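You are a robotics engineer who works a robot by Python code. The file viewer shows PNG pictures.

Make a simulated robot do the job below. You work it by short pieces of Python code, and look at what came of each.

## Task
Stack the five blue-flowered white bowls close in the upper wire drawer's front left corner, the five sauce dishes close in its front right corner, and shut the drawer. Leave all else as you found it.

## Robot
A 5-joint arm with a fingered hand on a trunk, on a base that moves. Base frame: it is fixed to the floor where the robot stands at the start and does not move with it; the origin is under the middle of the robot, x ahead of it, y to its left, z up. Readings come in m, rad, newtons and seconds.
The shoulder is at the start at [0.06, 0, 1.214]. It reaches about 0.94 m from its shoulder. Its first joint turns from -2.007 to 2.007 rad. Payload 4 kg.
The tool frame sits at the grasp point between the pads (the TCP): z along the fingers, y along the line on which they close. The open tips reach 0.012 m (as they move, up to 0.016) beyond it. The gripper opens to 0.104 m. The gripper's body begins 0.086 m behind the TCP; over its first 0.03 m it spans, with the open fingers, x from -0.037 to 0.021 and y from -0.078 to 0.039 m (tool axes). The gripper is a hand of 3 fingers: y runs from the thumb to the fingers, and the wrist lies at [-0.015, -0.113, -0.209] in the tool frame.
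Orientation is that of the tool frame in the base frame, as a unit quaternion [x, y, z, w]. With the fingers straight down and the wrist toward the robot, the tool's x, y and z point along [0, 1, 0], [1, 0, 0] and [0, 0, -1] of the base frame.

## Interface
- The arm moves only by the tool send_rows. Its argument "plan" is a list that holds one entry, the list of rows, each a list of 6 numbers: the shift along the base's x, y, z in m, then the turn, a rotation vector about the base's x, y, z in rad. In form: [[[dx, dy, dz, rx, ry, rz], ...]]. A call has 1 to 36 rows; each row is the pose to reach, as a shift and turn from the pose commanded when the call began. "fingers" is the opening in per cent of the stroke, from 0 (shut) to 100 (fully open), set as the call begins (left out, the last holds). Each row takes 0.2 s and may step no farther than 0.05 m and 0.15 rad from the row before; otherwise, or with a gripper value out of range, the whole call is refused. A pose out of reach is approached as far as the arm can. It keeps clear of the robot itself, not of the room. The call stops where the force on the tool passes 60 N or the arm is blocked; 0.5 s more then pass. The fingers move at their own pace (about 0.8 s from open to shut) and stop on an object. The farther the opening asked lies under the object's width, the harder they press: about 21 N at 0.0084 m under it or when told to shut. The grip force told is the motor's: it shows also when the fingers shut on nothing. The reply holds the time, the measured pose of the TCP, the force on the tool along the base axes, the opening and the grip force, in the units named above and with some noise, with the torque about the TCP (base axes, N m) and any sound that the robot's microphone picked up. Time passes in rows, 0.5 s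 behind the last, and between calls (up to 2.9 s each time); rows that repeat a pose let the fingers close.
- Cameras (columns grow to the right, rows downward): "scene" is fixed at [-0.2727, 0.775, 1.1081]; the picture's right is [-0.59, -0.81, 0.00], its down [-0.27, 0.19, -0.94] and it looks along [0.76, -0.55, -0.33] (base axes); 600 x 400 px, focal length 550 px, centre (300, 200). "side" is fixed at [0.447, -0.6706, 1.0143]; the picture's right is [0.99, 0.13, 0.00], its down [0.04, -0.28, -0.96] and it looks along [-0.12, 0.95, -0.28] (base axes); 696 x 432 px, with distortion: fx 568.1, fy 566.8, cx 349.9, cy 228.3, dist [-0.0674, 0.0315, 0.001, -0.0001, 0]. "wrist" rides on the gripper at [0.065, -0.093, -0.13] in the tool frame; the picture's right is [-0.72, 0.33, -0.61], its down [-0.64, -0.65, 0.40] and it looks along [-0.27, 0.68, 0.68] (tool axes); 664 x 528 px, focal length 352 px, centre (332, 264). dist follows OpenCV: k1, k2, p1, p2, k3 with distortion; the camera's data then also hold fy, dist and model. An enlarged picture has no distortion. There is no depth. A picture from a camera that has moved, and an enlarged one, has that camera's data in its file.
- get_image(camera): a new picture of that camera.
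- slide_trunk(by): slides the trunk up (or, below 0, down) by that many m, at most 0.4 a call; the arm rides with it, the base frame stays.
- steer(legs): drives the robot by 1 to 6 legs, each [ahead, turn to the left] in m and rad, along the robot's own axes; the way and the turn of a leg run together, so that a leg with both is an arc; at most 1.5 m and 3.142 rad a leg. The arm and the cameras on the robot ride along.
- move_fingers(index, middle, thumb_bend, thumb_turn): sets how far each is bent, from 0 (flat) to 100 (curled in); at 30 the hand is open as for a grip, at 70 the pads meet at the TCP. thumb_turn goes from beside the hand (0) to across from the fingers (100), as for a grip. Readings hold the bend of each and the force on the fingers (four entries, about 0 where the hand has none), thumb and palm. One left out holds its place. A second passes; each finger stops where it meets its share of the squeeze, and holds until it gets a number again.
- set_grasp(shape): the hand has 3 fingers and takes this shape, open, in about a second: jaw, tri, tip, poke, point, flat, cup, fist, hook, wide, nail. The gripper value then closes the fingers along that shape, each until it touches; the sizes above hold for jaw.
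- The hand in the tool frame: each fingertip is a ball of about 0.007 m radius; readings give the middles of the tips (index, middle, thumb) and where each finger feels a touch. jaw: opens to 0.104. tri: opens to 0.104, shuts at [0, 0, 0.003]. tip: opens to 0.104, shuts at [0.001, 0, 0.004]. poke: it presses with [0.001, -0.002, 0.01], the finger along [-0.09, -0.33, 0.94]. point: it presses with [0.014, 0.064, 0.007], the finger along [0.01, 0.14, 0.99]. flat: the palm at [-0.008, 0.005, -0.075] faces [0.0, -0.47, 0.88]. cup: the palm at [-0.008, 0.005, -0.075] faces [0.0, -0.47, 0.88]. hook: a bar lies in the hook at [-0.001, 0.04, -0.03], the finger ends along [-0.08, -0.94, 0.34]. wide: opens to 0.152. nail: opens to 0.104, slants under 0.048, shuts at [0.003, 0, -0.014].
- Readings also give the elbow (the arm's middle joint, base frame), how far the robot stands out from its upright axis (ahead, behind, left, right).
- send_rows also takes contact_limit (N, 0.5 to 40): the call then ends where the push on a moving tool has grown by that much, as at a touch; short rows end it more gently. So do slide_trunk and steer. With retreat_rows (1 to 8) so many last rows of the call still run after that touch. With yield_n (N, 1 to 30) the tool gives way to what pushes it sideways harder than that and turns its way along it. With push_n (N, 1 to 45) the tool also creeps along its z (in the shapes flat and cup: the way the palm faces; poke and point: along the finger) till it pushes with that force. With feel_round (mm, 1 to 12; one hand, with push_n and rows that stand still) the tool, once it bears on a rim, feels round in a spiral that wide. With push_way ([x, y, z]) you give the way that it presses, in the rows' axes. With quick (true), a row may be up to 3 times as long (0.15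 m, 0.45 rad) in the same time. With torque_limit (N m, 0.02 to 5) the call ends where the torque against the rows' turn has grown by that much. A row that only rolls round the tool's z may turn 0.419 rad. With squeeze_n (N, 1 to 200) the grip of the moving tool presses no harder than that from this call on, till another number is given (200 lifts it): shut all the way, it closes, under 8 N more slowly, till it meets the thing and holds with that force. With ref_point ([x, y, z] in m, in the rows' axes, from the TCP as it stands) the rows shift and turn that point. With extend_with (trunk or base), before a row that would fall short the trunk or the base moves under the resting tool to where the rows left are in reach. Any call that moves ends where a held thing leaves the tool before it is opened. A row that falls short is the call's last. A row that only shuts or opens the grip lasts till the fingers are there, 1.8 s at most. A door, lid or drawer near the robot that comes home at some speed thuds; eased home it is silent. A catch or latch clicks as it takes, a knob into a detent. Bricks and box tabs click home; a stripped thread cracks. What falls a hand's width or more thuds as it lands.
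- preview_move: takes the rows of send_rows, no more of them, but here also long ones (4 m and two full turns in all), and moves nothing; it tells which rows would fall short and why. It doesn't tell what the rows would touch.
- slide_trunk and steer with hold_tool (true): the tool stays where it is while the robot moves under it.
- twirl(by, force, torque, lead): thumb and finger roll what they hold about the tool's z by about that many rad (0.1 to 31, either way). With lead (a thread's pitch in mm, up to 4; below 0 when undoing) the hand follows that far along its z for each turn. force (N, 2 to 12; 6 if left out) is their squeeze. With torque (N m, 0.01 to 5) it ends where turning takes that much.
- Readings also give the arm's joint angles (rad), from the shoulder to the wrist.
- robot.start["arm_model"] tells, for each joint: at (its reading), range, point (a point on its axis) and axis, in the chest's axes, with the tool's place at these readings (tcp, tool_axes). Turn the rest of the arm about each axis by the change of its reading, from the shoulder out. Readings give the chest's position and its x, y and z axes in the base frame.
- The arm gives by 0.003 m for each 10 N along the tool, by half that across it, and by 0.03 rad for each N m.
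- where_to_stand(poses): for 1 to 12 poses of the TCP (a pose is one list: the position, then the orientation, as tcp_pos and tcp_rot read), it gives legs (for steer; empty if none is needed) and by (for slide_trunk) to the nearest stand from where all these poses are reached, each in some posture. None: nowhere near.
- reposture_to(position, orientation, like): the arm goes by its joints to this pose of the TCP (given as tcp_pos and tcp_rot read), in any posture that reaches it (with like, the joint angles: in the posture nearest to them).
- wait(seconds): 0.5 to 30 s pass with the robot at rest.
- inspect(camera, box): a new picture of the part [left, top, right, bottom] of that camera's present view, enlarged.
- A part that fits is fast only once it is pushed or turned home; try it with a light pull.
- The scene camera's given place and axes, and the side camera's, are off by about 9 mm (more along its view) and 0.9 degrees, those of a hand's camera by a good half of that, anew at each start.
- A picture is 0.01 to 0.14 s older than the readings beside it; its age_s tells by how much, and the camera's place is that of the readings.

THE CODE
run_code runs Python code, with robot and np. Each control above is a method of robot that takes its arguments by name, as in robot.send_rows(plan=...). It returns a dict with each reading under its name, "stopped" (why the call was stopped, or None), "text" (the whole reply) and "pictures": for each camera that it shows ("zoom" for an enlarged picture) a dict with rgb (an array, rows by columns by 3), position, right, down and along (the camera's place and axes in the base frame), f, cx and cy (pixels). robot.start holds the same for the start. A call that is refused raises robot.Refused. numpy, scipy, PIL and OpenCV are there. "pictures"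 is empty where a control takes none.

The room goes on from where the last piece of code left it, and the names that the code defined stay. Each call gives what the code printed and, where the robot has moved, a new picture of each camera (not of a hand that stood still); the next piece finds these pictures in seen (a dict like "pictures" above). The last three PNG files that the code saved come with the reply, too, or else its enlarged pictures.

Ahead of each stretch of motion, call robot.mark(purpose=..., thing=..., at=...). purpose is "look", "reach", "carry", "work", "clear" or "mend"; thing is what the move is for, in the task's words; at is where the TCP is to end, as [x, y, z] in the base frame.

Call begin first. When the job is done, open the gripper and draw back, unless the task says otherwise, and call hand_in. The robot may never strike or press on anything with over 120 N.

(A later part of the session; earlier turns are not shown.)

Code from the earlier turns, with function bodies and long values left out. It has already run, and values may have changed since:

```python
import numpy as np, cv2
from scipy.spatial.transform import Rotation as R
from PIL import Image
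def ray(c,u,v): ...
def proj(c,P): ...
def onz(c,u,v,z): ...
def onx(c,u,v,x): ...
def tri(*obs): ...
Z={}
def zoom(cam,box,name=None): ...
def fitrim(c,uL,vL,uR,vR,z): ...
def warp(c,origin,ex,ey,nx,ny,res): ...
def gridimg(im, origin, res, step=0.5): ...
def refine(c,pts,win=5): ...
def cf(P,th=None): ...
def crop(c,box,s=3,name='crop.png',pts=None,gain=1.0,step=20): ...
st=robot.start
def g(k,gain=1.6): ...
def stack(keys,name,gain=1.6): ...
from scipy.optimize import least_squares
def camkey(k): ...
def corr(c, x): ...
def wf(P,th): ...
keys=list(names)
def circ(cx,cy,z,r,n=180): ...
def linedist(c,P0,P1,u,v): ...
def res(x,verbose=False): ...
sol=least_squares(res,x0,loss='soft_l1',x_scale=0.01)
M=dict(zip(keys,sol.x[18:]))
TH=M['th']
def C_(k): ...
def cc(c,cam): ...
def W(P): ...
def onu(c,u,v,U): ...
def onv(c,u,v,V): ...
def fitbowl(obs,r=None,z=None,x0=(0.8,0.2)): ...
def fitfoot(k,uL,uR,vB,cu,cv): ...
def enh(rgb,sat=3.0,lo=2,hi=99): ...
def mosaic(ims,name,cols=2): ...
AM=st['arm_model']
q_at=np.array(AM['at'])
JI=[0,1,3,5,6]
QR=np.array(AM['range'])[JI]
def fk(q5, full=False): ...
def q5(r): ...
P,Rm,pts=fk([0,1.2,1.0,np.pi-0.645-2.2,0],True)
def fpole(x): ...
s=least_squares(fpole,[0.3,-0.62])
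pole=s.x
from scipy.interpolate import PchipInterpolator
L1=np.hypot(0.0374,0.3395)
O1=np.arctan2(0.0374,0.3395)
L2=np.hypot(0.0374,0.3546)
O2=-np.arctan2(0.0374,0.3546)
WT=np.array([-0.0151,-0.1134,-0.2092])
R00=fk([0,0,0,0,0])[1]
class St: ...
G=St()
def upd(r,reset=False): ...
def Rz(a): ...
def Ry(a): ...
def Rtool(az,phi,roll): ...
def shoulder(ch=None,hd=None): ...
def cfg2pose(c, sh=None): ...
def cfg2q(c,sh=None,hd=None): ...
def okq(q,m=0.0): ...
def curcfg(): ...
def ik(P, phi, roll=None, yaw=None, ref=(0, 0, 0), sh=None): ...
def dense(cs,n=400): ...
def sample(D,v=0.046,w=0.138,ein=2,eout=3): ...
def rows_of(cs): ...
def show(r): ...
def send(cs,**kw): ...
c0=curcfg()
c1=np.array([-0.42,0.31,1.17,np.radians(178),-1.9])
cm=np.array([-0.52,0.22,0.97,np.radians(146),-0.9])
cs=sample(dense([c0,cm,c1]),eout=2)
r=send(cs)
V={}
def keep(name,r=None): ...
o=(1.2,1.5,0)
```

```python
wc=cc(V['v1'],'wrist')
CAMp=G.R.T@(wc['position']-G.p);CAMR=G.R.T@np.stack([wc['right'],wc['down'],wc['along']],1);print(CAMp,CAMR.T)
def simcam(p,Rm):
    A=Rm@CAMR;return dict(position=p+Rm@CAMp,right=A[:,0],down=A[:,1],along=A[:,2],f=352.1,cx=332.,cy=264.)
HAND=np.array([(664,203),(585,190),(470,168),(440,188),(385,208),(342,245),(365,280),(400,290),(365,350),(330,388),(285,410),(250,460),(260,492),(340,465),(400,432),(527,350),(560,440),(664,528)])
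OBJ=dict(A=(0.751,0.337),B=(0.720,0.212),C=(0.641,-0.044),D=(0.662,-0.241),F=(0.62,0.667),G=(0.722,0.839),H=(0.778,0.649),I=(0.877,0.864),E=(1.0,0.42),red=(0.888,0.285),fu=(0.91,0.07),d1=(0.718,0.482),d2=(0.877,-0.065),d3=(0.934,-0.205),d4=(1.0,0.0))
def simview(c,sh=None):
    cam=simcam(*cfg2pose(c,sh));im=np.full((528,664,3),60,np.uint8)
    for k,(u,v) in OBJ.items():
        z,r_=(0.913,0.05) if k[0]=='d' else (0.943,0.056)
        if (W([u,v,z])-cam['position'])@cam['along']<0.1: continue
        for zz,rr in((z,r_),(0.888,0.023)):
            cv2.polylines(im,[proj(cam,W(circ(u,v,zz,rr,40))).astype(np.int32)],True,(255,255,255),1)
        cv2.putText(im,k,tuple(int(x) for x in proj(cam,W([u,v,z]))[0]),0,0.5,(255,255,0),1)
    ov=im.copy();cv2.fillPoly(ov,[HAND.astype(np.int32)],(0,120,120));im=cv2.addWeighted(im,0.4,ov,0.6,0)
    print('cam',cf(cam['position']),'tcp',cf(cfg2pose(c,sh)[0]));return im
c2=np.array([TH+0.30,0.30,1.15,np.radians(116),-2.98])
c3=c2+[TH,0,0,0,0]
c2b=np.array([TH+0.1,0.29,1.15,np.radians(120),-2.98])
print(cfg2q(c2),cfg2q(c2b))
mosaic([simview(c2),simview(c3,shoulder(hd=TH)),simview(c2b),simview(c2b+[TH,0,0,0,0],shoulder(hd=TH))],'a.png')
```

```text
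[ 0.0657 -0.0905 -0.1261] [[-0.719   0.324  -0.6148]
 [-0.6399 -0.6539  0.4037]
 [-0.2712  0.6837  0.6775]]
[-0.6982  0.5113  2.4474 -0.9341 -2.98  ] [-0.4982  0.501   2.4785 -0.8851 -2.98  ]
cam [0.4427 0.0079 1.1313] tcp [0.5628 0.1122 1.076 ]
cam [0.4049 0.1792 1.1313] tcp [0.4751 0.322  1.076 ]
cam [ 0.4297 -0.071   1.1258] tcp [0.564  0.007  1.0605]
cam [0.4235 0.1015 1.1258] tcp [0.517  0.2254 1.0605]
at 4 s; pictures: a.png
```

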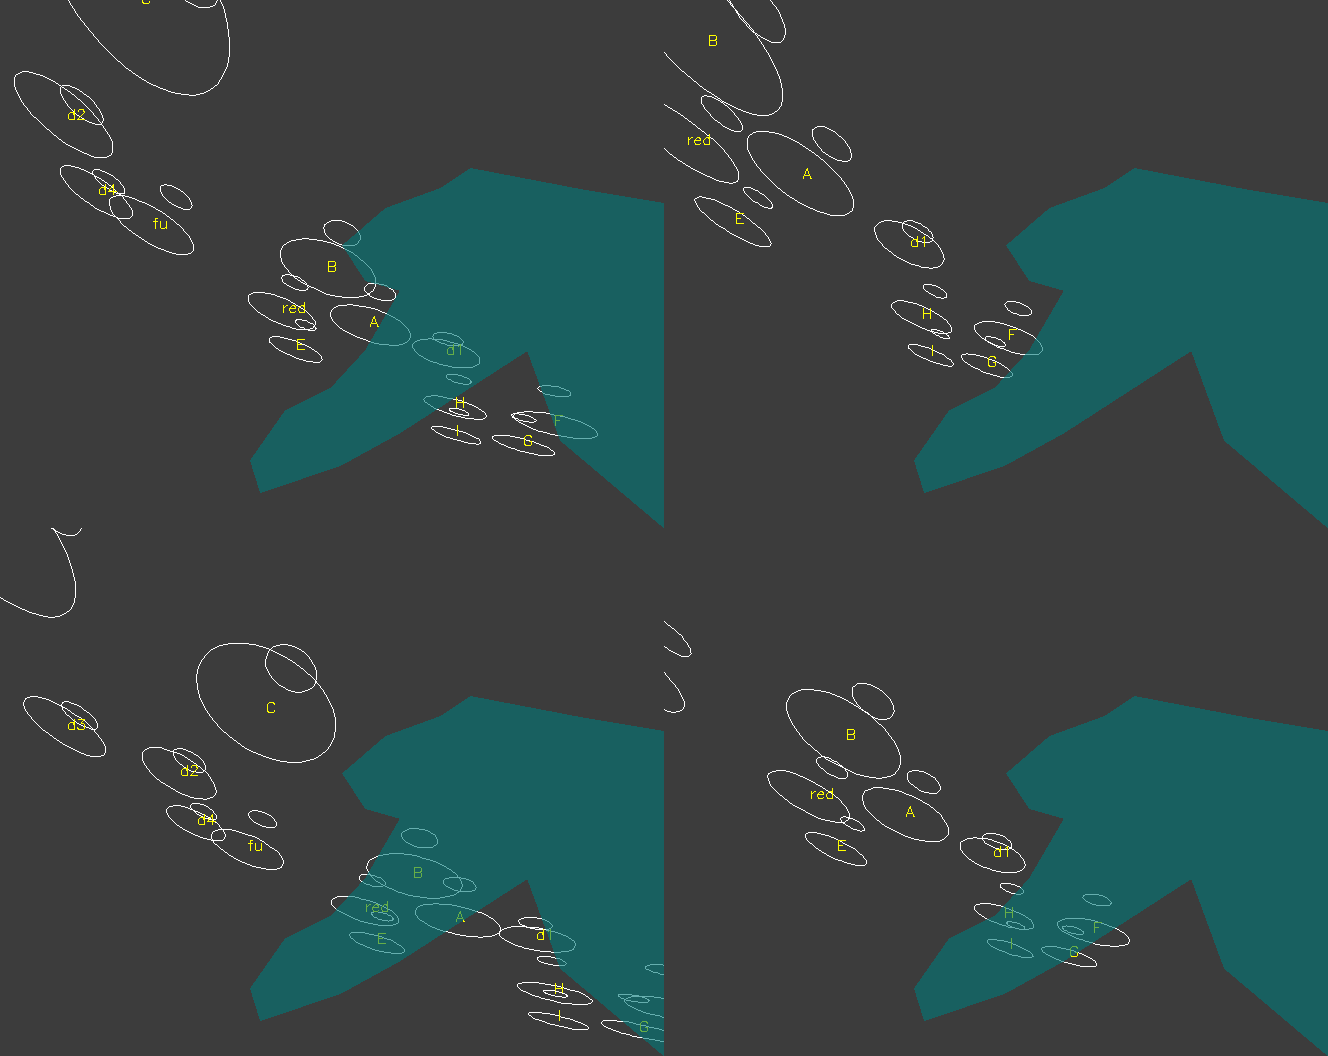

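```python
robot.mark(purpose='reach',thing='upper wire drawer (face it squarely)',at=[float(x) for x in Rz(TH)@G.p])
r=robot.steer(legs=[[0,float(TH-G.hd)]]);upd(r,True);show(r);print(r['robot x, y, heading'],G.hd,cf(G.ch),r['stands out'])
keep('v1b',r)
c2=np.array([TH-0.1,0.29,1.14,np.radians(118),-2.98])
cs=sample(dense([curcfg(),c2]));print(len(cs),max(cf(cfg2pose(c)[0])[0] for c in cs))
robot.mark(purpose='look',thing='bowls and sauce dishes on the counter',at=[float(x) for x in cfg2pose(c2)[0]])
r=send(cs);keep('v2',r)
```

```text
t 6.1 stopped None tcp(uvz) [ 0.3333 -0.1628  0.9347] F [ 0.9752 -0.5187  0.4   ] T [0.02, 0.0, 0.02] w 0.1038 grip 0.1 q [ 0.426  0.452  2.426  0.229 -1.906]
[-0.0039, 0.0013, 0.414] 0.4079382353525039 [-0.0008 -0.0004  1.2141] [0.397, 0.286, 0.326, 0.326]
15 0.5675719282908297
t 9.7 stopped None tcp(uvz) [ 0.5676 -0.0692  1.0589] F [-0.2524  0.4316  0.3   ] T [-0.01, -0.01, -0.01] w 0.1038 grip 0.0 q [ 0.106  0.531  2.473 -0.942 -2.983]
  | joints allow a turn about the tool's z of: [0.0, 0.0]
  err [-0.0009  0.0022  0.0007] [-0.0043  0.0019  0.0025]
at 10 s; pictures: scene, wrist, side
```

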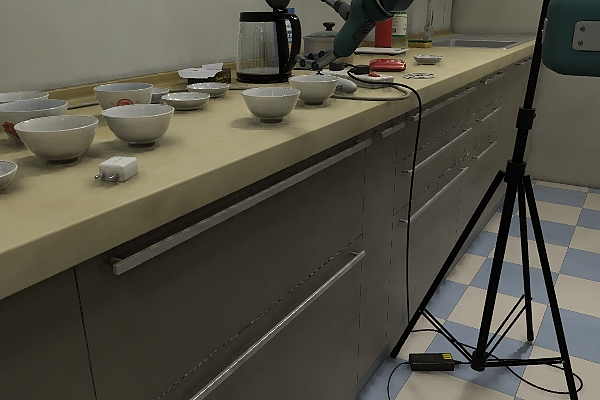

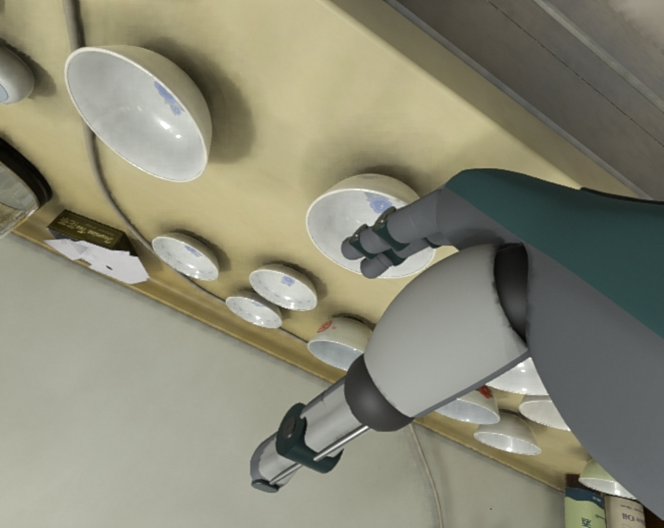

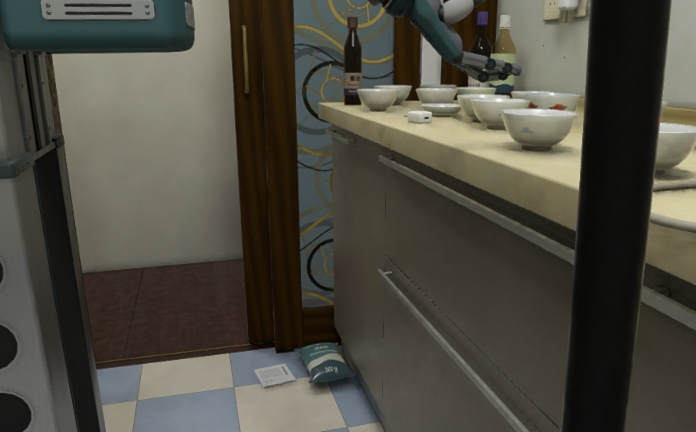

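```python
def wz(box,name):
    p=robot.inspect(camera='wrist',box=box)['pictures']['zoom'];V[name]=p;return p
a=wz([40,20,260,195],'v2a');b=wz([140,215,340,345],'v2b');c=wz([420,340,664,528],'v2c')
```

```text
at 10 s; pictures: 045_zoom.png, 046_zoom.png, 047_zoom.png
```

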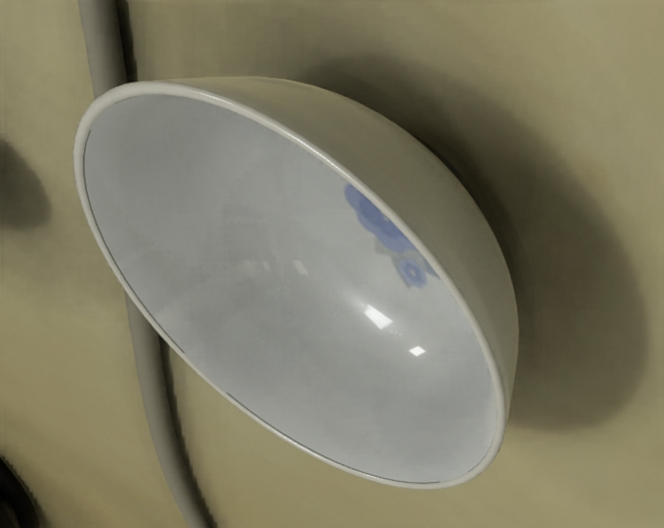

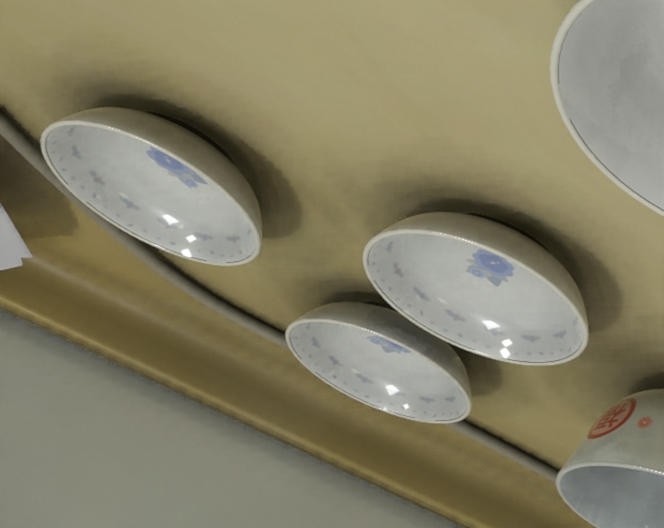

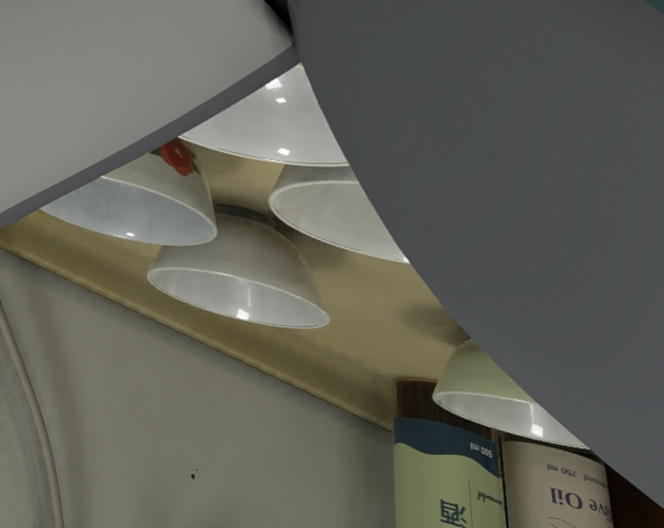

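```python
def draw(c,segs,name,s=2,box=None,gain=1.3):
    H,Wd=c['rgb'].shape[:2];box=box or (0,0,Wd,H);x0,y0,x1,y1=box
    im=cv2.resize(c['rgb'][y0:y1,x0:x1],None,fx=s,fy=s,interpolation=cv2.INTER_CUBIC);im=np.clip(im.astype(float)*gain,0,255).astype(np.uint8).copy()
    for P,col in segs:
        P=np.array(P,float);P=P[(P-c['position'])@c['along']>0.03]
        if len(P)==0: continue
        q=(proj(c,P)-[x0,y0])*s-0.5
        for a in q:
            if abs(a).max()<1e4: cv2.circle(im,(int(a[0]*16),int(a[1]*16)),16,col,-1,cv2.LINE_AA,4)
    if name: Image.fromarray(im).save(name)
    return im
def line(a,b,n=40): return W(np.linspace(a,b,n))
RED=(255,0,0);GRN=(0,255,0);BLU=(0,128,255)
segs=[(line((M['uh'],-0.3,M['zh1']),(M['uh'],0.43,M['zh1'])),RED),(line((0.545,-0.6,0.844),(0.545,0.6,0.844),60),GRN),(line((0.545,-0.6,0.888),(0.545,0.6,0.888),60),BLU),(line((M['uf'],-0.337,M['zg']),(M['uf'],0.466,M['zg'])),RED)]
draw(cc(V['v1'],'wrist'),segs,'a.png',3,(400,0,664,240))
draw(cc(V['v1b'],'wrist'),segs,'b.png',2)
draw(cc(V['v2'],'wrist'),segs,'c.png',3,(300,0,664,240))
print(cf(V['v1']['position']),cf(V['v1b']['position']),cf(V['v2']['position']))
print('wall cab',onv(C_('w3'),555,208,-2.82),onv(C_('w3'),623,257,-2.82))
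```

```text
[ 0.1806 -0.2423  1.0927] [ 0.2622 -0.1519  1.0925] [ 0.4123 -0.1187  1.1217]
wall cab [ 1.1604 -2.82    1.4988] [ 0.8327 -2.82    1.5146]
at 10 s; pictures: a.png, b.png, c.png
```

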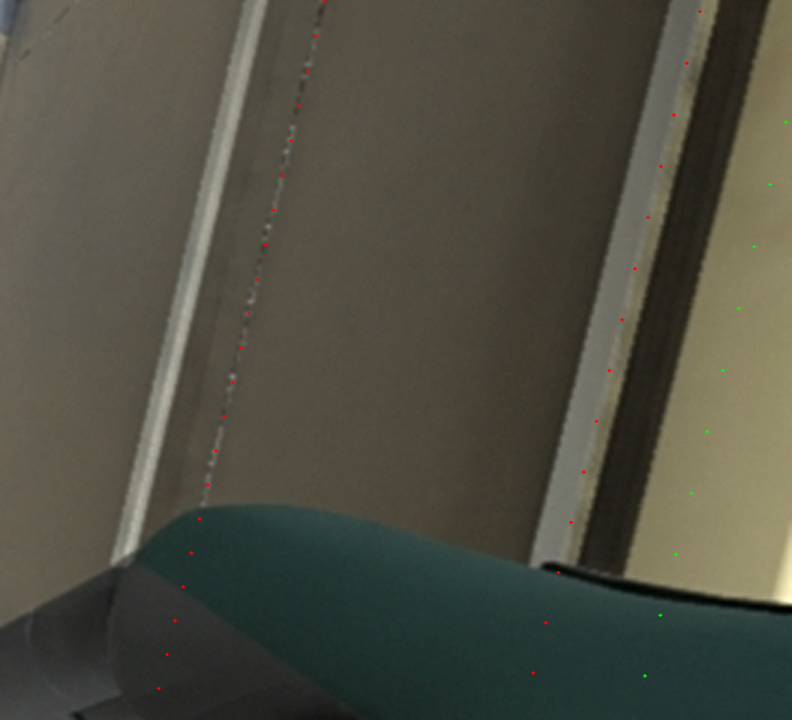

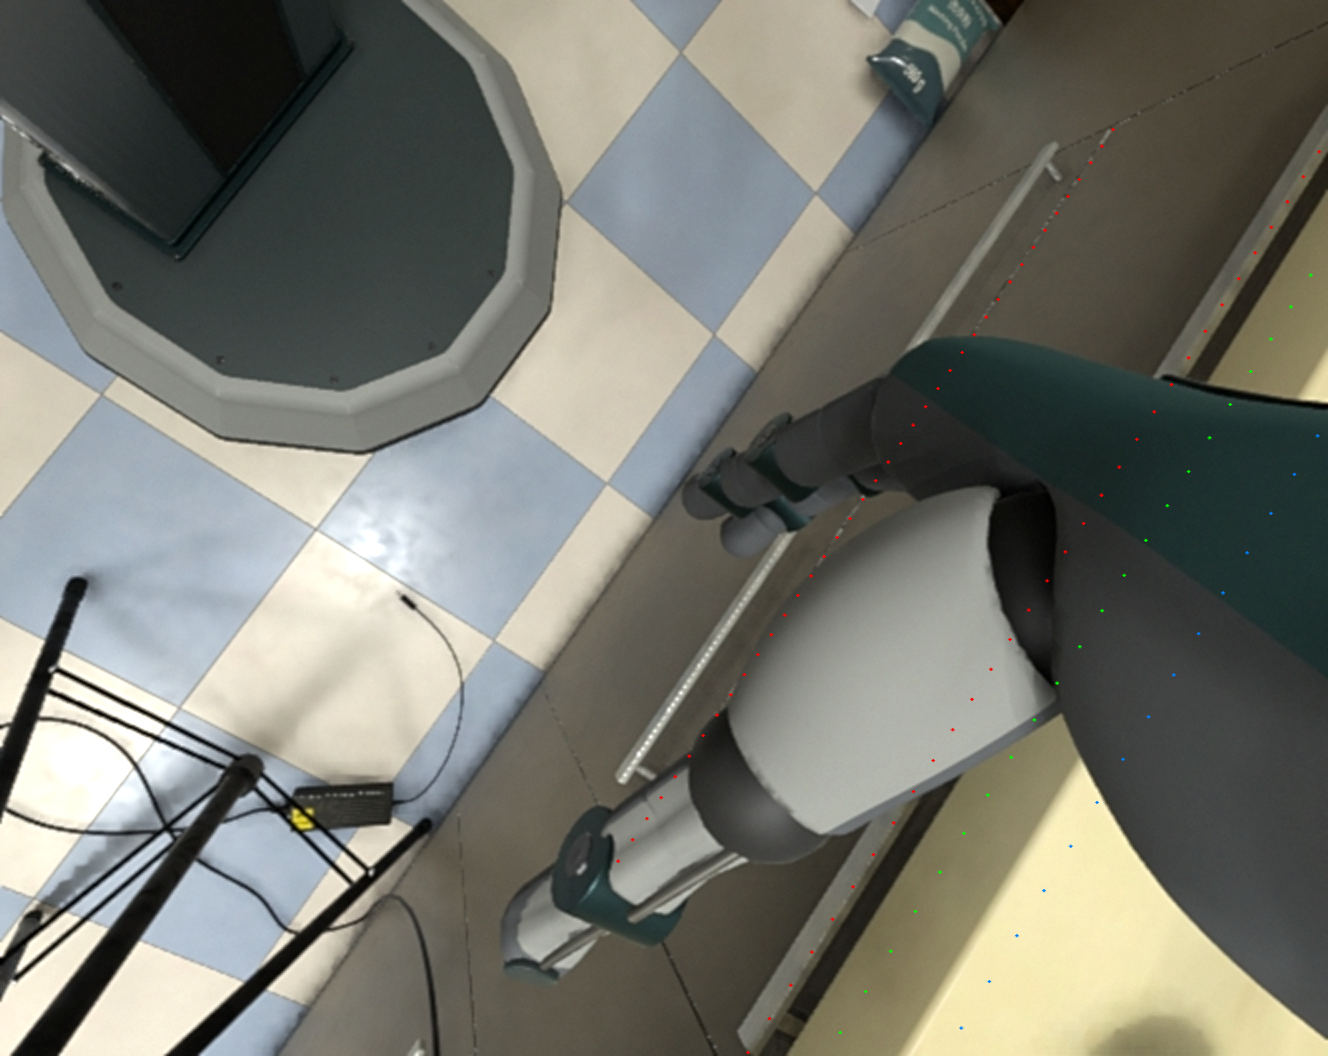

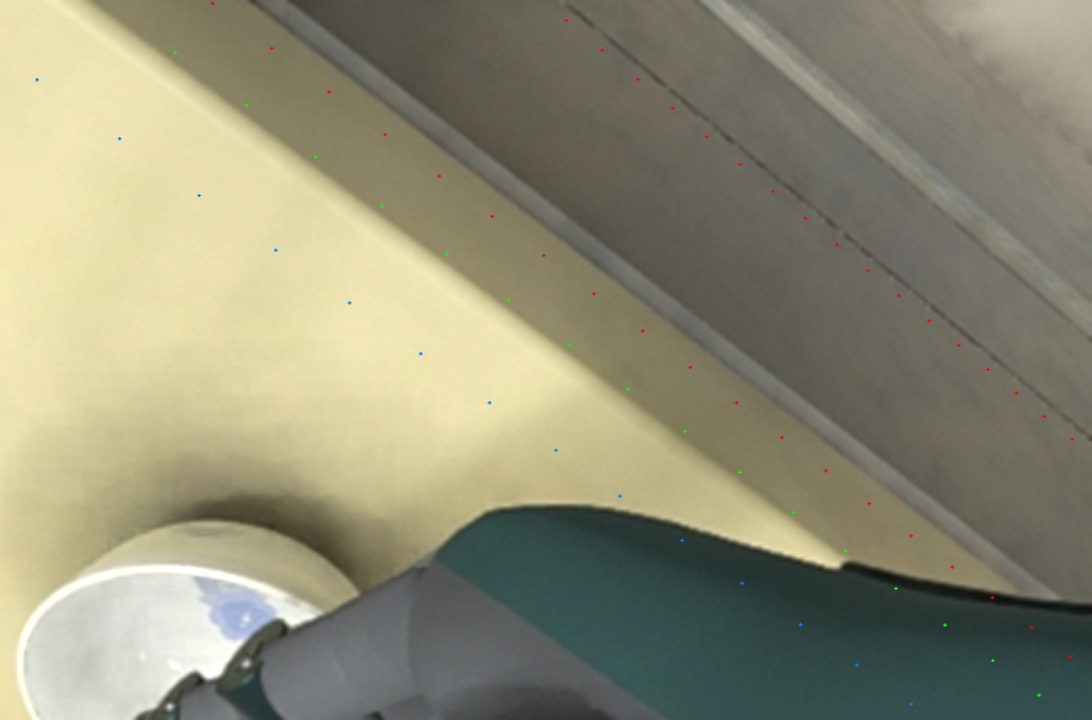

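```python
for k in ('v1','v1b','v2'): Z['w'+k]=V[k]
T2={'wv1':[(217,257),(102,235),(80,343),(333,185),(354,93),(314,278),(59,449)],'wv1b':[(340,27),(408,97),(357,167),(303,242),(158,264),(90,354),(247,321)]}
TR2={};TI2={}
for k,pts in T2.items():
    q=refine(Z[k],pts,4);TR2[k]=q;P=np.array([cf(onz(C_(k),*b,0)) for b in q]);ij=(P[:,:2]-[M['a0'],M['b0']])/M['t'];TI2[k]=np.round(ij);print(k,np.round(ij,3).tolist())
names2=dict(M);names2.update(hf=0.54,ht=0.006,hb=0.795,hz=0.81,vR1=-0.3,ut=0.53);keys2=list(names2)
LN=[('wv1','e',(655.3,0),.6),('wv1','e',(608.7,190),.6),('wv1','lo',(622.7,0),.6),('wv1','lo',(577,188.3),.6),('wv1','hi',(639.3,0),.6),('wv1','hi',(592.7,188.3),.6),
('wv1b','e',(664,82.5),.8),('wv1b','e',(601.5,189),.8),('wv1b','e',(479,389),.8),('wv1b','e',(392.5,527),.8),('wv1b','lo',(664,52.5),.8),('wv1b','lo',(579,187.5),.8),('wv1b','lo',(433,411),.8),('wv1b','lo',(370,515),.8),('wv1b','hi',(590,189),.8),
('wv2','e',(383.3,0),.6),('wv2','e',(640.7,197.7),.6),('wv2','lo',(395,0),.6),('wv2','lo',(653.3,199),.6),('wv2','g',(488.3,1.5),.6),('wv2','g',(663,145),.6),('wv1','g',(508,1),.6),('wv1','g',(468,167),.6),
('sc8','lo',(170,246),2),('sc8','lo',(600,25),2),('sc9','lo',(0,339),2),('sc9','lo',(306,180),2),('sc8','hi',(145,178),2),('sc8','hi',(492,0),2),('sc9','hi',(0,289),2),('sc9','hi',(290,146),2),
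('sd7','lo',(125,163),2),('sd7','lo',(637,432),2),('sd7','hi',(140,127),2),('sd7','hi',(695,401),2)]
def res2(x,verbose=False):
    n=18+len(keys2);m=dict(zip(keys2,x[18:n]));th=m['th']
    xo=np.concatenate([x[:18],[m[k] for k in keys]]);r=res(xo)
    # drop the upper handle's end points from the old set
    i0=18+1+40+18;r=np.delete(r,range(i0,i0+6));r=list(r)
    X={'scene':x[:6],'side':x[6:12],'wrist':x[12:18]};dn={k:x[n+6*i:n+6*i+6] for i,k in enumerate(['wv1','wv1b','wv2'])}
    C={k:corr(Z[k],X[camkey(k)]+dn.get(k,0)) for k in ['wv1','wv1b','wv2','sc8','sc9','sd7']}
    def add(l,v):
        v=np.atleast_1d(v);r.extend(v)
        if verbose: print(l,np.round(v,1),end='; ')
    for k in dn: add('dn',dn[k]/[.0007,.0007,.0007,.002,.002,.002])
    for k in T2:
        for (i,j),q in zip(TI2[k],TR2[k]): add('t'+k,(proj(C[k],wf([m['a0']+i*m['t'],m['b0']+j*m['t'],0],th))[0]-q)/0.5)
    Ls={'e':(m['ue'],m['zb']),'lo':(m['hf'],m['hb']),'hi':(m['hf']+m['ht'],m['hz']),'g':(m['uf'],m['zg'])}
    for k,l,q,s in LN:
        u,z=Ls[l];add(k+l,linedist(C[k],wf([u,0.1,z],th),wf([u,-0.1,z],th),*q)/s)
    add('ht',(m['ht']-0.006)/0.001);add('x',[(m['vR1']+0.3)*100,(m['ut']-.53)*100,(m['zh1']-.8)*100])
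    return np.array(r)
x0=np.concatenate([sol.x[:18],[names2[k] for k in keys2],np.zeros(18)])
sol2=least_squares(res2,x0,loss='soft_l1',x_scale=0.01);res2(sol2.x,True)
M2=dict(zip(keys2,sol2.x[18:]));sg=np.sqrt(np.diag(np.linalg.inv(sol2.jac.T@sol2.jac)))
print();print(sol2.x[:18].reshape(3,6));print({k:(round(float(M2[k]),4),round(float(s),4)) for k,s in zip(keys2,sg[18:])})
```

```text
wv1 [[-0.996, 2.021], [-1.992, 2.017], [-1.988, 1.021], [0.001, 3.019], [0.002, 4.017], [0.005, 2.021], [-1.985, 0.023]]
wv1b [[-1.006, 5.005], [-0.008, 5.011], [-0.002, 4.009], [-0.0, 3.014], [-0.997, 2.013], [-0.993, 1.016], [0.002, 2.016]]
dn [-0.1  0.5 -0.1 -0.6 -0.2  0.1]; dn [ 0.1  0.1 -0.1  0.2  0.4  0.9]; dn [-0.2  0.2  0.3 -0.9 -0.5 -0.3]; twv1 [0.3 0.6]; twv1 [0.1 0.3]; twv1 [-0.   0.3]; twv1 [0.2 0.1]; twv1 [-0.1 -0.2]; twv1 [-0.   0.1]; twv1 [-0.2 -0.1]; twv1b [0.1 0.1]; twv1b [-0.   0.3]; twv1b [ 0.  -0.6]; twv1b [-0.2 -0.1]; twv1b [0.2 0.2]; twv1b [-0.   0.2]; twv1b [-0.  -0.1]; wv1e [1.7]; wv1e [-0.7]; wv1lo [1.7]; wv1lo [-0.6]; wv1hi [0.4]; wv1hi [-0.8]; wv1be [6.2]; wv1be [1.9]; wv1be [-0.6]; wv1be [-0.2]; wv1blo [-2.2]; wv1blo [-2.9]; wv1blo [1.5]; wv1blo [-1.7]; wv1bhi [1.4]; wv2e [0.4]; wv2e [-1.]; wv2lo [0.1]; wv2lo [0.1]; wv2g [-0.]; wv2g [0.6]; wv1g [-0.8]; wv1g [-0.5]; sc8lo [0.3]; sc8lo [1.]; sc9lo [0.1]; sc9lo [-0.2]; sc8hi [-0.1]; sc8hi [-3.2]; sc9hi [-0.]; sc9hi [-0.]; sd7lo [0.]; sd7lo [-0.6]; sd7hi [0.3]; sd7hi [1.1]; ht [-0.1]; x [0. 0. 0.]; 
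[[ 0.0048  0.002   0.001  -0.0138 -0.0067  0.0055]
 [-0.0021 -0.0006  0.0065 -0.005  -0.0101  0.0016]
 [ 0.0002  0.0006  0.0032 -0.0016 -0.0004 -0.0034]]
{'th': (0.4011, 0.0016), 't': (0.3003, 0.0004), 'a0': (0.5013, 0.0014), 'b0': (-0.9346, 0.0013), 'uh': (0.5473, 0.0019), 'zh1': (0.8, 0.01), 'zh2': (0.5274, 0.0019), 'vL': (0.4287, 0.0054), 'vR': (-0.2905, 0.0017), 'uf': (0.5732, 0.0012), 'zg': (0.5542, 0.0012), 'vgL': (0.4654, 0.0025), 'vgR': (-0.3354, 0.0015), 'ue': (0.5289, 0.0012), 'zb': (0.84, 0.0013), 'zr': (0.9417, 0.0011), 'rb': (0.0555, 0.0002), 'Au': (0.7479, 0.0015), 'Av': (0.3373, 0.002), 'Bu': (0.7178, 0.0014), 'Bv': (0.2121, 0.0018), 'Cu': (0.6387, 0.0012), 'Cv': (-0.0431, 0.0014), 'Du': (0.6589, 0.0032), 'Dv': (-0.2395, 0.0051), 'hf': (0.5416, 0.0012), 'ht': (0.0059, 0.001), 'hb': (0.7963, 0.0013), 'hz': (0.8093, 0.0014), 'vR1': (-0.3, 0.01), 'ut': (0.53, 0.01)}
at 10 s; pictures: none, as the robot has not moved
```

```python
CX={'scene':sol2.x[:6].copy(),'side':sol2.x[6:12].copy(),'wrist':sol2.x[12:18].copy()};M=M2;TH=M['th'];th0=TH
wc=cc(V['v2'],'wrist');CAMp=G.R.T@(wc['position']-G.p);CAMR=G.R.T@np.stack([wc['right'],wc['down'],wc['along']],1)
p0=np.array(st['tcp_pos']);R0=R.from_quat(st['tcp_rot']).as_matrix()
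def ontool(c,u,v,x,p=p0,Rm=R0):
    o,d=ray(c,u,v);o=Rm.T@(o-p);d=Rm.T@d;return o+d*(x-o[0])/d[0]
c=C_('sd5')
for n,q,x in [('mid tip',(461,353),-.011),('DIP',(442,319),-.020),('PIP',(415,254),-.022),('MCP',(352,185),-.016),('th tip',(329,380),0),('IP',(310,342),-.009),('thMCP',(313,272),0),('thbase',(308,200),0),('wristcap',(32,32),-.06),('ring top',(225,62),-.015),('ring bot',(150,175),-.015),('palm back',(330,130),0),('cam',(280,100),.065)]:
    print(n,ontool(c,*q,x))
print(R0.T@(c['position']-p0))
p=zoom('side',[350,0,540,110],'sd9');p=zoom('scene',[280,0,430,100],'sc11')
```

```text
mid tip [-0.011   0.0592  0.0043]
DIP [-0.02    0.0676 -0.0129]
PIP [-0.022   0.0699 -0.042 ]
MCP [-0.016   0.0398 -0.0792]
th tip [ 0.    -0.06   0.002]
IP [-0.009  -0.0487 -0.0197]
thMCP [ 0.     -0.0372 -0.0504]
thbase [ 0.     -0.0183 -0.0828]
wristcap [-0.06   -0.0922 -0.2093]
ring top [-0.015  -0.0164 -0.1563]
ring bot [-0.015  -0.1206 -0.1292]
palm back [ 0.      0.0185 -0.1071]
cam [ 0.065  -0.1016 -0.1448]
[-0.3485  0.4895 -0.0556]
at 10 s; pictures: 048_zoom.png, 049_zoom.png
```

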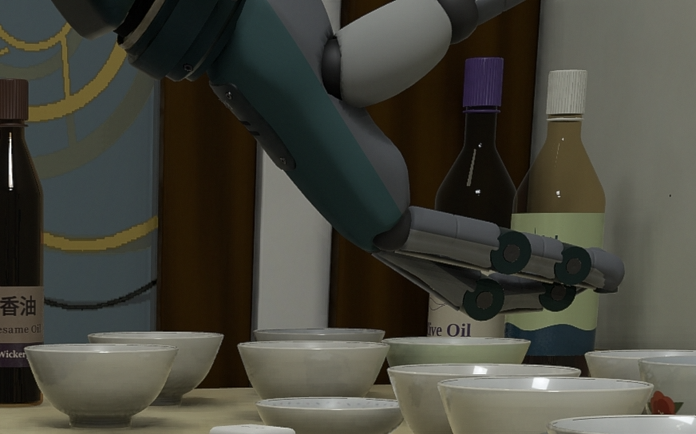

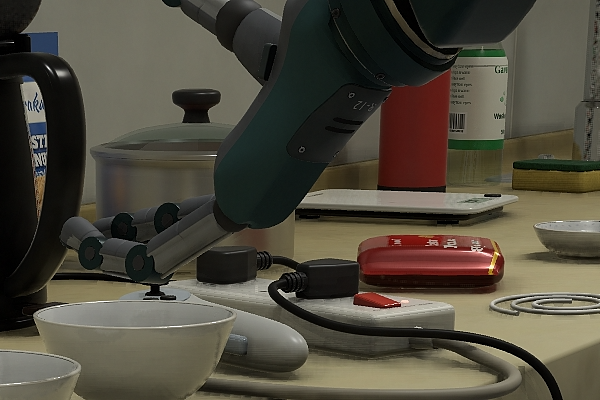

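```python
def pv(cs):
    t=robot.preview_move(plan=[rows_of(cs)])['text'];print(t)
sh=shoulder();print(cf(sh),G.hd-TH)
def hcfg(u,phi=np.radians(130),z=0.802,roll=-2.995):
    c=np.array([TH,0.3,0.9,phi,roll]);p=cf(cfg2pose(c)[0]);c[1]+=u-p[0];c[2]+=z-p[2];return c
for u in (0.46,0.552,0.36,0.32,0.28,0.26):
    c=hcfg(u);print(u,c,cfg2q(c),cf(cfg2pose(c)[0]))
print(cf(cfg2pose(hcfg(0.55))[1].T))
pv([hcfg(0.44),hcfg(0.552)]+[hcfg(u) for u in np.arange(0.5,0.25,-0.02)])
pv([hcfg(0.44),hcfg(0.552)]+[hcfg(u,phi=np.radians(130+max(0,0.45-u)*70)) for u in np.arange(0.5,0.25,-0.02)])
```

```text
[0.0592 0.0003 1.2141] 0.005758313397840442
0.46 [ 0.4011  0.1995  0.9281  2.2689 -2.995 ] [ 0.0058  1.3372  2.3114 -1.3796 -2.995 ] [ 0.46   -0.0198  0.802 ]
0.552 [ 0.4011  0.2915  0.9281  2.2689 -2.995 ] [ 0.0058  1.2607  2.1076 -1.0993 -2.995 ] [ 0.552  -0.0198  0.802 ]
0.36 [ 0.4011  0.0995  0.9281  2.2689 -2.995 ] [ 0.0058  1.5297  2.4602 -1.721  -2.995 ] [ 0.36   -0.0198  0.802 ]
0.32 [ 0.4011  0.0595  0.9281  2.2689 -2.995 ] [ 0.0058  1.6405  2.4941 -1.8656 -2.995 ] [ 0.32   -0.0198  0.802 ]
0.28 [ 0.4011  0.0195  0.9281  2.2689 -2.995 ] [ 0.0058  1.7678  2.5113 -2.0102 -2.995 ] [ 0.28   -0.0198  0.802 ]
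0.26 [ 0.4011 -0.0005  0.9281  2.2689 -2.995 ] [ 0.0058 -4.4467  2.5134  4.2022 -2.995 ] [ 0.26   -0.0198  0.802 ]
[[-0.0939 -0.9893 -0.1119]
 [-0.0467  0.1167 -0.9921]
 [ 0.9945 -0.0879 -0.0572]]
would fall short: row 15 (row 15: joint 4, 5 at its end (1 is at the shoulder); short by 0.019 m and 0.0 rad; the last pose is in reach with the trunk moved by 0.05 m; with extend_with the robot looks for a place from which the rows are in reach)
fingertips at the last pose, as now bent (base frame): [[0.246, 0.084, 0.744], [0.242, 0.101, 0.744], [0.254, 0.079, 0.86]]
would fall short: row 12, 13, 14, 15 (row 12: joint 3, 5 at its end (1 is at the shoulder); short by 0.007 m and 0.017 rad; the last pose is in reach with the trunk moved by 0.05 m; with extend_with the robot looks for a place from which the rows are in reach)
fingertips at the last pose, as now bent (base frame): [[0.234, 0.079, 0.745], [0.23, 0.096, 0.746], [0.266, 0.084, 0.858]]
at 10 s; pictures: scene, wrist, side
```

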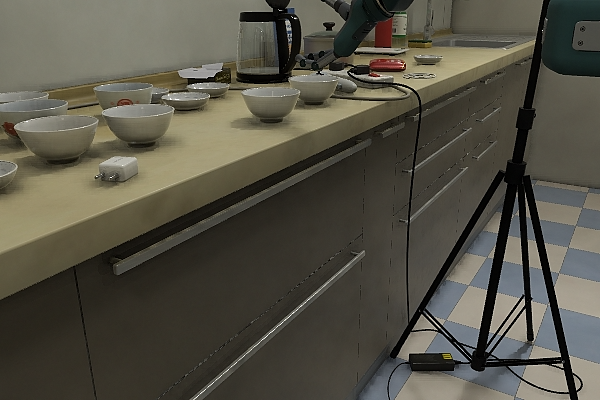

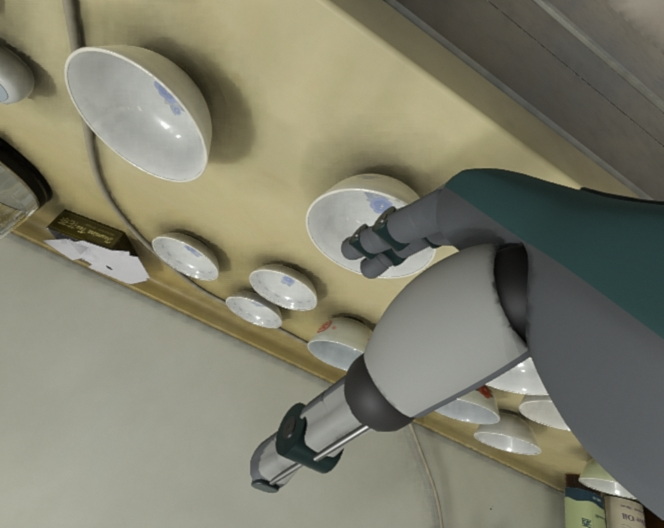

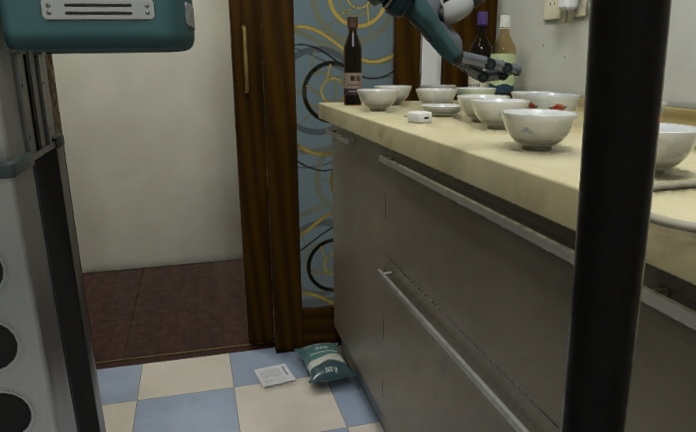

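```python
robot.mark(purpose='reach',thing='handle of the upper wire drawer',at=[float(x) for x in W([0.553,-0.02,0.802])])
r=robot.steer(legs=[[-0.12,0.0]]);upd(r,True);show(r);print(cf(G.ch),G.hd-TH);keep('v2r',r)
cpre=hcfg(0.495)
mid=hcfg(0.455,z=0.88,phi=np.radians(127));mid[0]=TH-0.02
cs=sample(dense([curcfg(),mid,cpre]));print(np.array([cf(cfg2pose(c)[0]) for c in cs]))
r=send(cs,fingers=24);keep('v3',r);print(r['fingertips'],r['bend'])
def tipsw(r): return np.array(r['tcp_pos'])+np.array(r['fingertips'])@R.from_quat(r['tcp_rot']).as_matrix().T
print(cf(tipsw(r)))
p=zoom('side',[420,140,600,260],'sd10');p=zoom('scene',[260,100,420,210],'sc12')
segs=[(line((M['hf'],-0.3,M['hb']),(M['hf'],0.43,M['hb'])),RED),(line((M['ue'],-0.6,M['zb']),(M['ue'],0.6,M['zb']),60),GRN),(tipsw(r),BLU)]
mosaic([draw(C_('sd10'),segs,None,1,gain=1.6),draw(C_('sc12'),segs,None,1,gain=1.8)],'a.png')
draw(cc(V['v3'],'wrist'),segs,'b.png',2)
```

```text
t 11.4 stopped None tcp(uvz) [ 0.4468 -0.0728  1.0585] F [0.2232 0.014  0.5   ] T [0.01, 0.0, 0.01] w 0.1038 grip 0.0 q [ 0.108  0.531  2.473 -0.941 -2.979]
[-0.1211 -0.0007  1.214 ] 0.0062966257734804465
[[ 0.4464 -0.0684  1.0435]
 [ 0.4461 -0.0598  1.0131]
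 [ 0.4469 -0.05    0.9748]
 [ 0.449  -0.0412  0.9363]
 [ 0.4525 -0.0337  0.8976]
 [ 0.46   -0.0276  0.8594]
 [ 0.4758 -0.0236  0.8298]
 [ 0.4885 -0.0214  0.8112]
 [ 0.495  -0.0204  0.802 ]]
t 13.7 stopped None tcp(uvz) [ 0.4951 -0.0188  0.8016] F [ 0.039   0.0921 -0.5   ] T [0.0, -0.01, -0.01] w 0.0238 grip 0.0 q [ 0.     1.257  1.932 -0.922 -2.993]
  | joints allow a turn about the tool's z of: [0.0, 0.0]
  err [-0.0006  0.0015 -0.0004] [0.0021 0.0003 0.0021]
[[0.006, 0.0207, 0.0043], [-0.0108, 0.0196, 0.0047], [-0.0002, -0.02, 0.0036]] [60.0, 60.0, 61.0, 100.0]
[[ 0.4978 -0.0226  0.7801]
 [ 0.4998 -0.0062  0.7831]
 [ 0.4996 -0.0212  0.8213]]
at 14 s; pictures: scene, wrist, side, a.png, b.png
```

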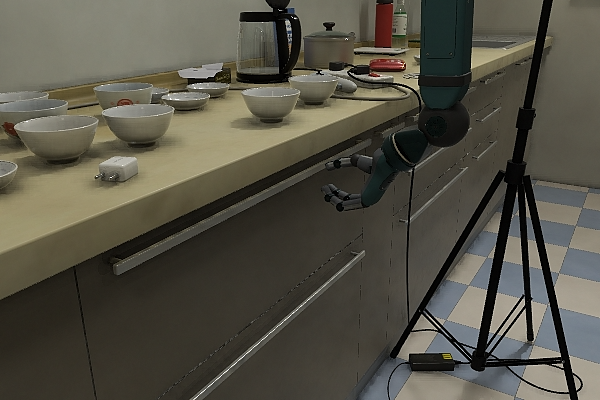

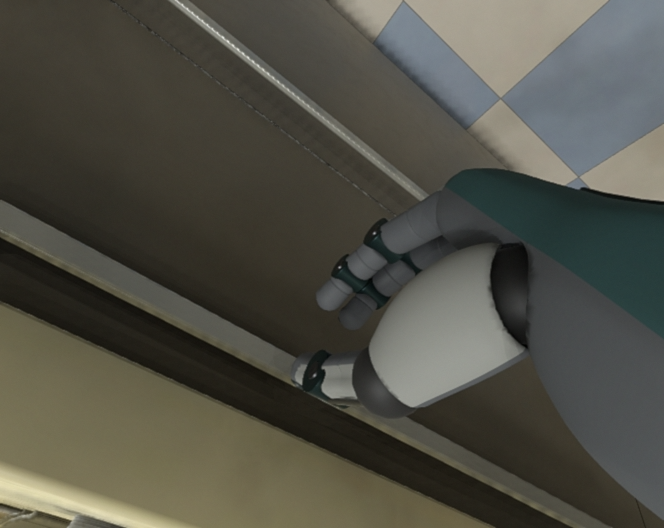

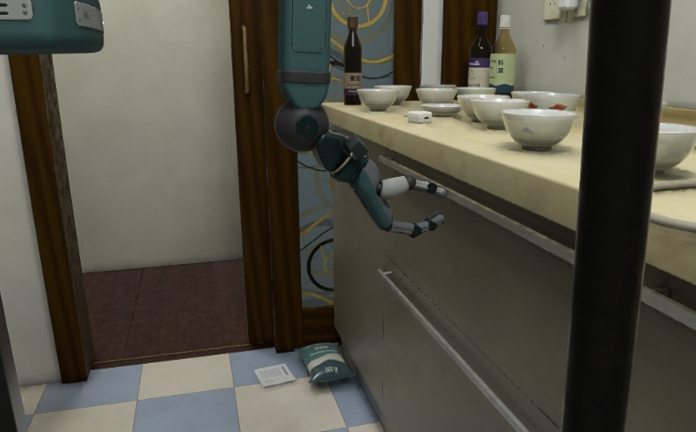

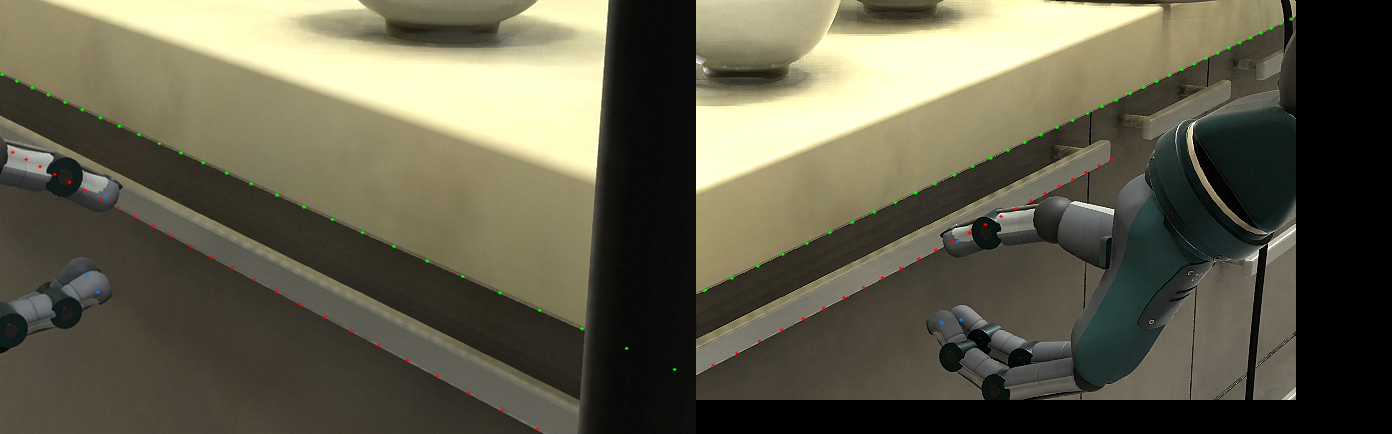

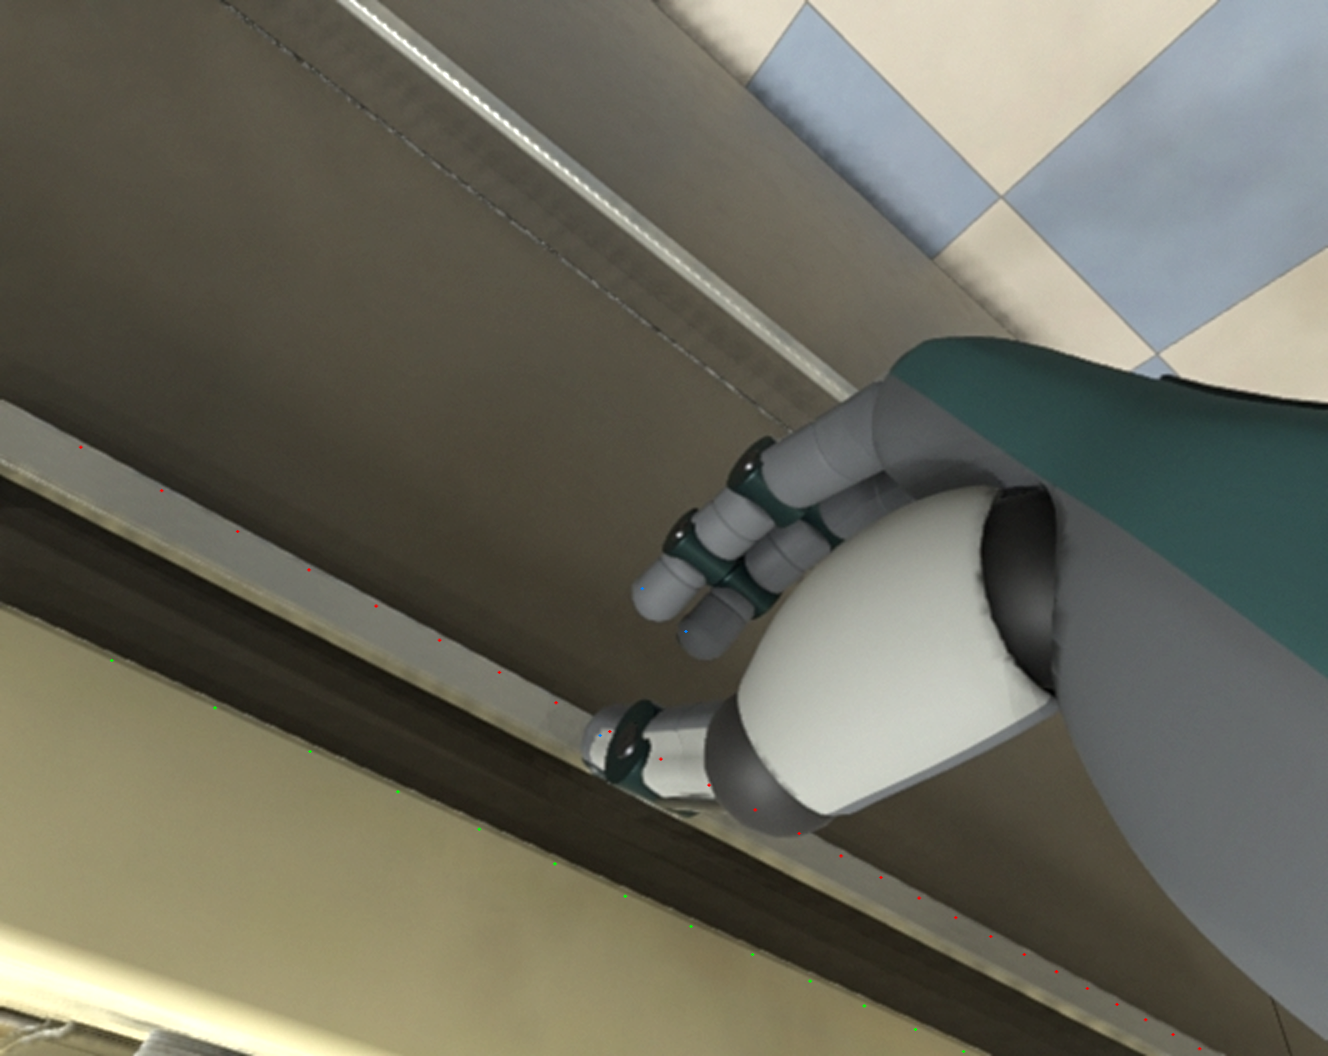

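```python
for n,a,b in [('tip',(103,196),(260,241)),('IP',(66,173),(293,230)),('MCP',(-12,155),(357,217)),('finger tip idx',(94,288),(266,319)),('mid',(83,273),(246,325))]:
    p,e=tri((C_('sd10'),*a),(C_('sc12'),*b));print(n,cf(p),e,G.R.T@(p-G.p))
for n,q in [('rod top',(330,207)),('IP top',(297,211)),('MCP top',(358,197)),('idxDIP',(290,340)),('midDIP',(256,356)),('midPIP',(297,387))]:
    print(n,onv(C_('sc12'),*q,-0.021 if 'mid' not in n else 0.002))
```

```text
tip [ 0.4996 -0.02    0.8216] [0.0004, 0.0004] [-0.0015 -0.0202  0.0035]
IP [ 0.4819 -0.0197  0.8312] [0.001, 0.001] [-0.0013 -0.0289 -0.0147]
MCP [ 0.4473 -0.0201  0.8418] [0.0001, 0.0001] [ 0.0011 -0.0378 -0.0497]
finger tip idx [ 0.4965 -0.021   0.7815] [0.0002, 0.0002] [0.0044 0.0196 0.0028]
mid [ 0.4987 -0.0039  0.7832] [0.0004, 0.0004] [-0.0129  0.0198  0.0034]
rod top [ 0.4622 -0.021   0.8443]
IP top [ 0.48   -0.021   0.8398]
MCP top [ 0.4475 -0.021   0.8513]
idxDIP [ 0.4827 -0.021   0.7726]
midDIP [0.4894 0.002  0.7701]
midPIP [0.4665 0.002  0.7581]
at 14 s; pictures: none, as the robot has not moved
```

```python
PH=np.radians(118)
cs=[hcfg(0.508,np.radians(125),0.8015),hcfg(0.521,np.radians(120),0.801),hcfg(0.531,PH,0.8005),hcfg(0.543,PH,0.8005),hcfg(0.554,PH,0.8005)]
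r=send(cs,contact_limit=5);print(cf(tipsw(r)),r['finger forces'])
if r['stopped'] is None:
    r=send([hcfg(0.554,PH,0.8015)]*2,fingers=0);print(cf(tipsw(r)),r['finger forces'],r['bend'])
p=zoom('side',[420,140,560,230],'sd10');p=zoom('scene',[260,120,380,200],'sc12')
mosaic([g('sd10'),g('sc12',1.8)],'a.png')
```

```text
t 16.5 stopped None tcp(uvz) [ 0.5529 -0.0191  0.7999] F [ 0.7616  0.0029 -0.9   ] T [0.01, -0.01, -0.02] w 0.0238 grip 0.1 q [ 0.003  1.398  1.71  -1.051 -2.991]
  | joints allow a turn about the tool's z of: [0.0, 0.0]
  err [-0.0015  0.0008 -0.0006] [0.0027 0.0001 0.0024]
[[ 0.5601 -0.0229  0.7795]
 [ 0.5614 -0.0065  0.7828]
 [ 0.5533 -0.0216  0.8201]] [0.1, 0.1, 0.0, 0.0, 0.1, 0.0]
t 17.3 stopped None tcp(uvz) [ 0.5523 -0.0192  0.8012] F [ 1.8914 -0.1503 -1.    ] T [-0.01, -0.04, -0.01] w 0.0041 grip 11.2 q [ 0.005  1.396  1.71  -1.049 -2.993]
  | touch: [[0.0061, 0.008, -0.0015], [-0.0115, 0.01, -0.0018], [0.0009, -0.0047, 0.0005]]
  | joints allow a turn about the tool's z of: [0.0, 0.0]
  err [-0.002   0.0004 -0.0003] [0.0027 0.0004 0.0001]
[[ 0.5588 -0.0239  0.7904]
 [ 0.5593 -0.0075  0.7934]
 [ 0.5542 -0.0212  0.813 ]] [1.2, 0.9, 0.1, 0.1, 1.3, 0.0] [66.0, 67.0, 69.0, 100.0]
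at 17 s; pictures: scene, wrist, side, a.png
```

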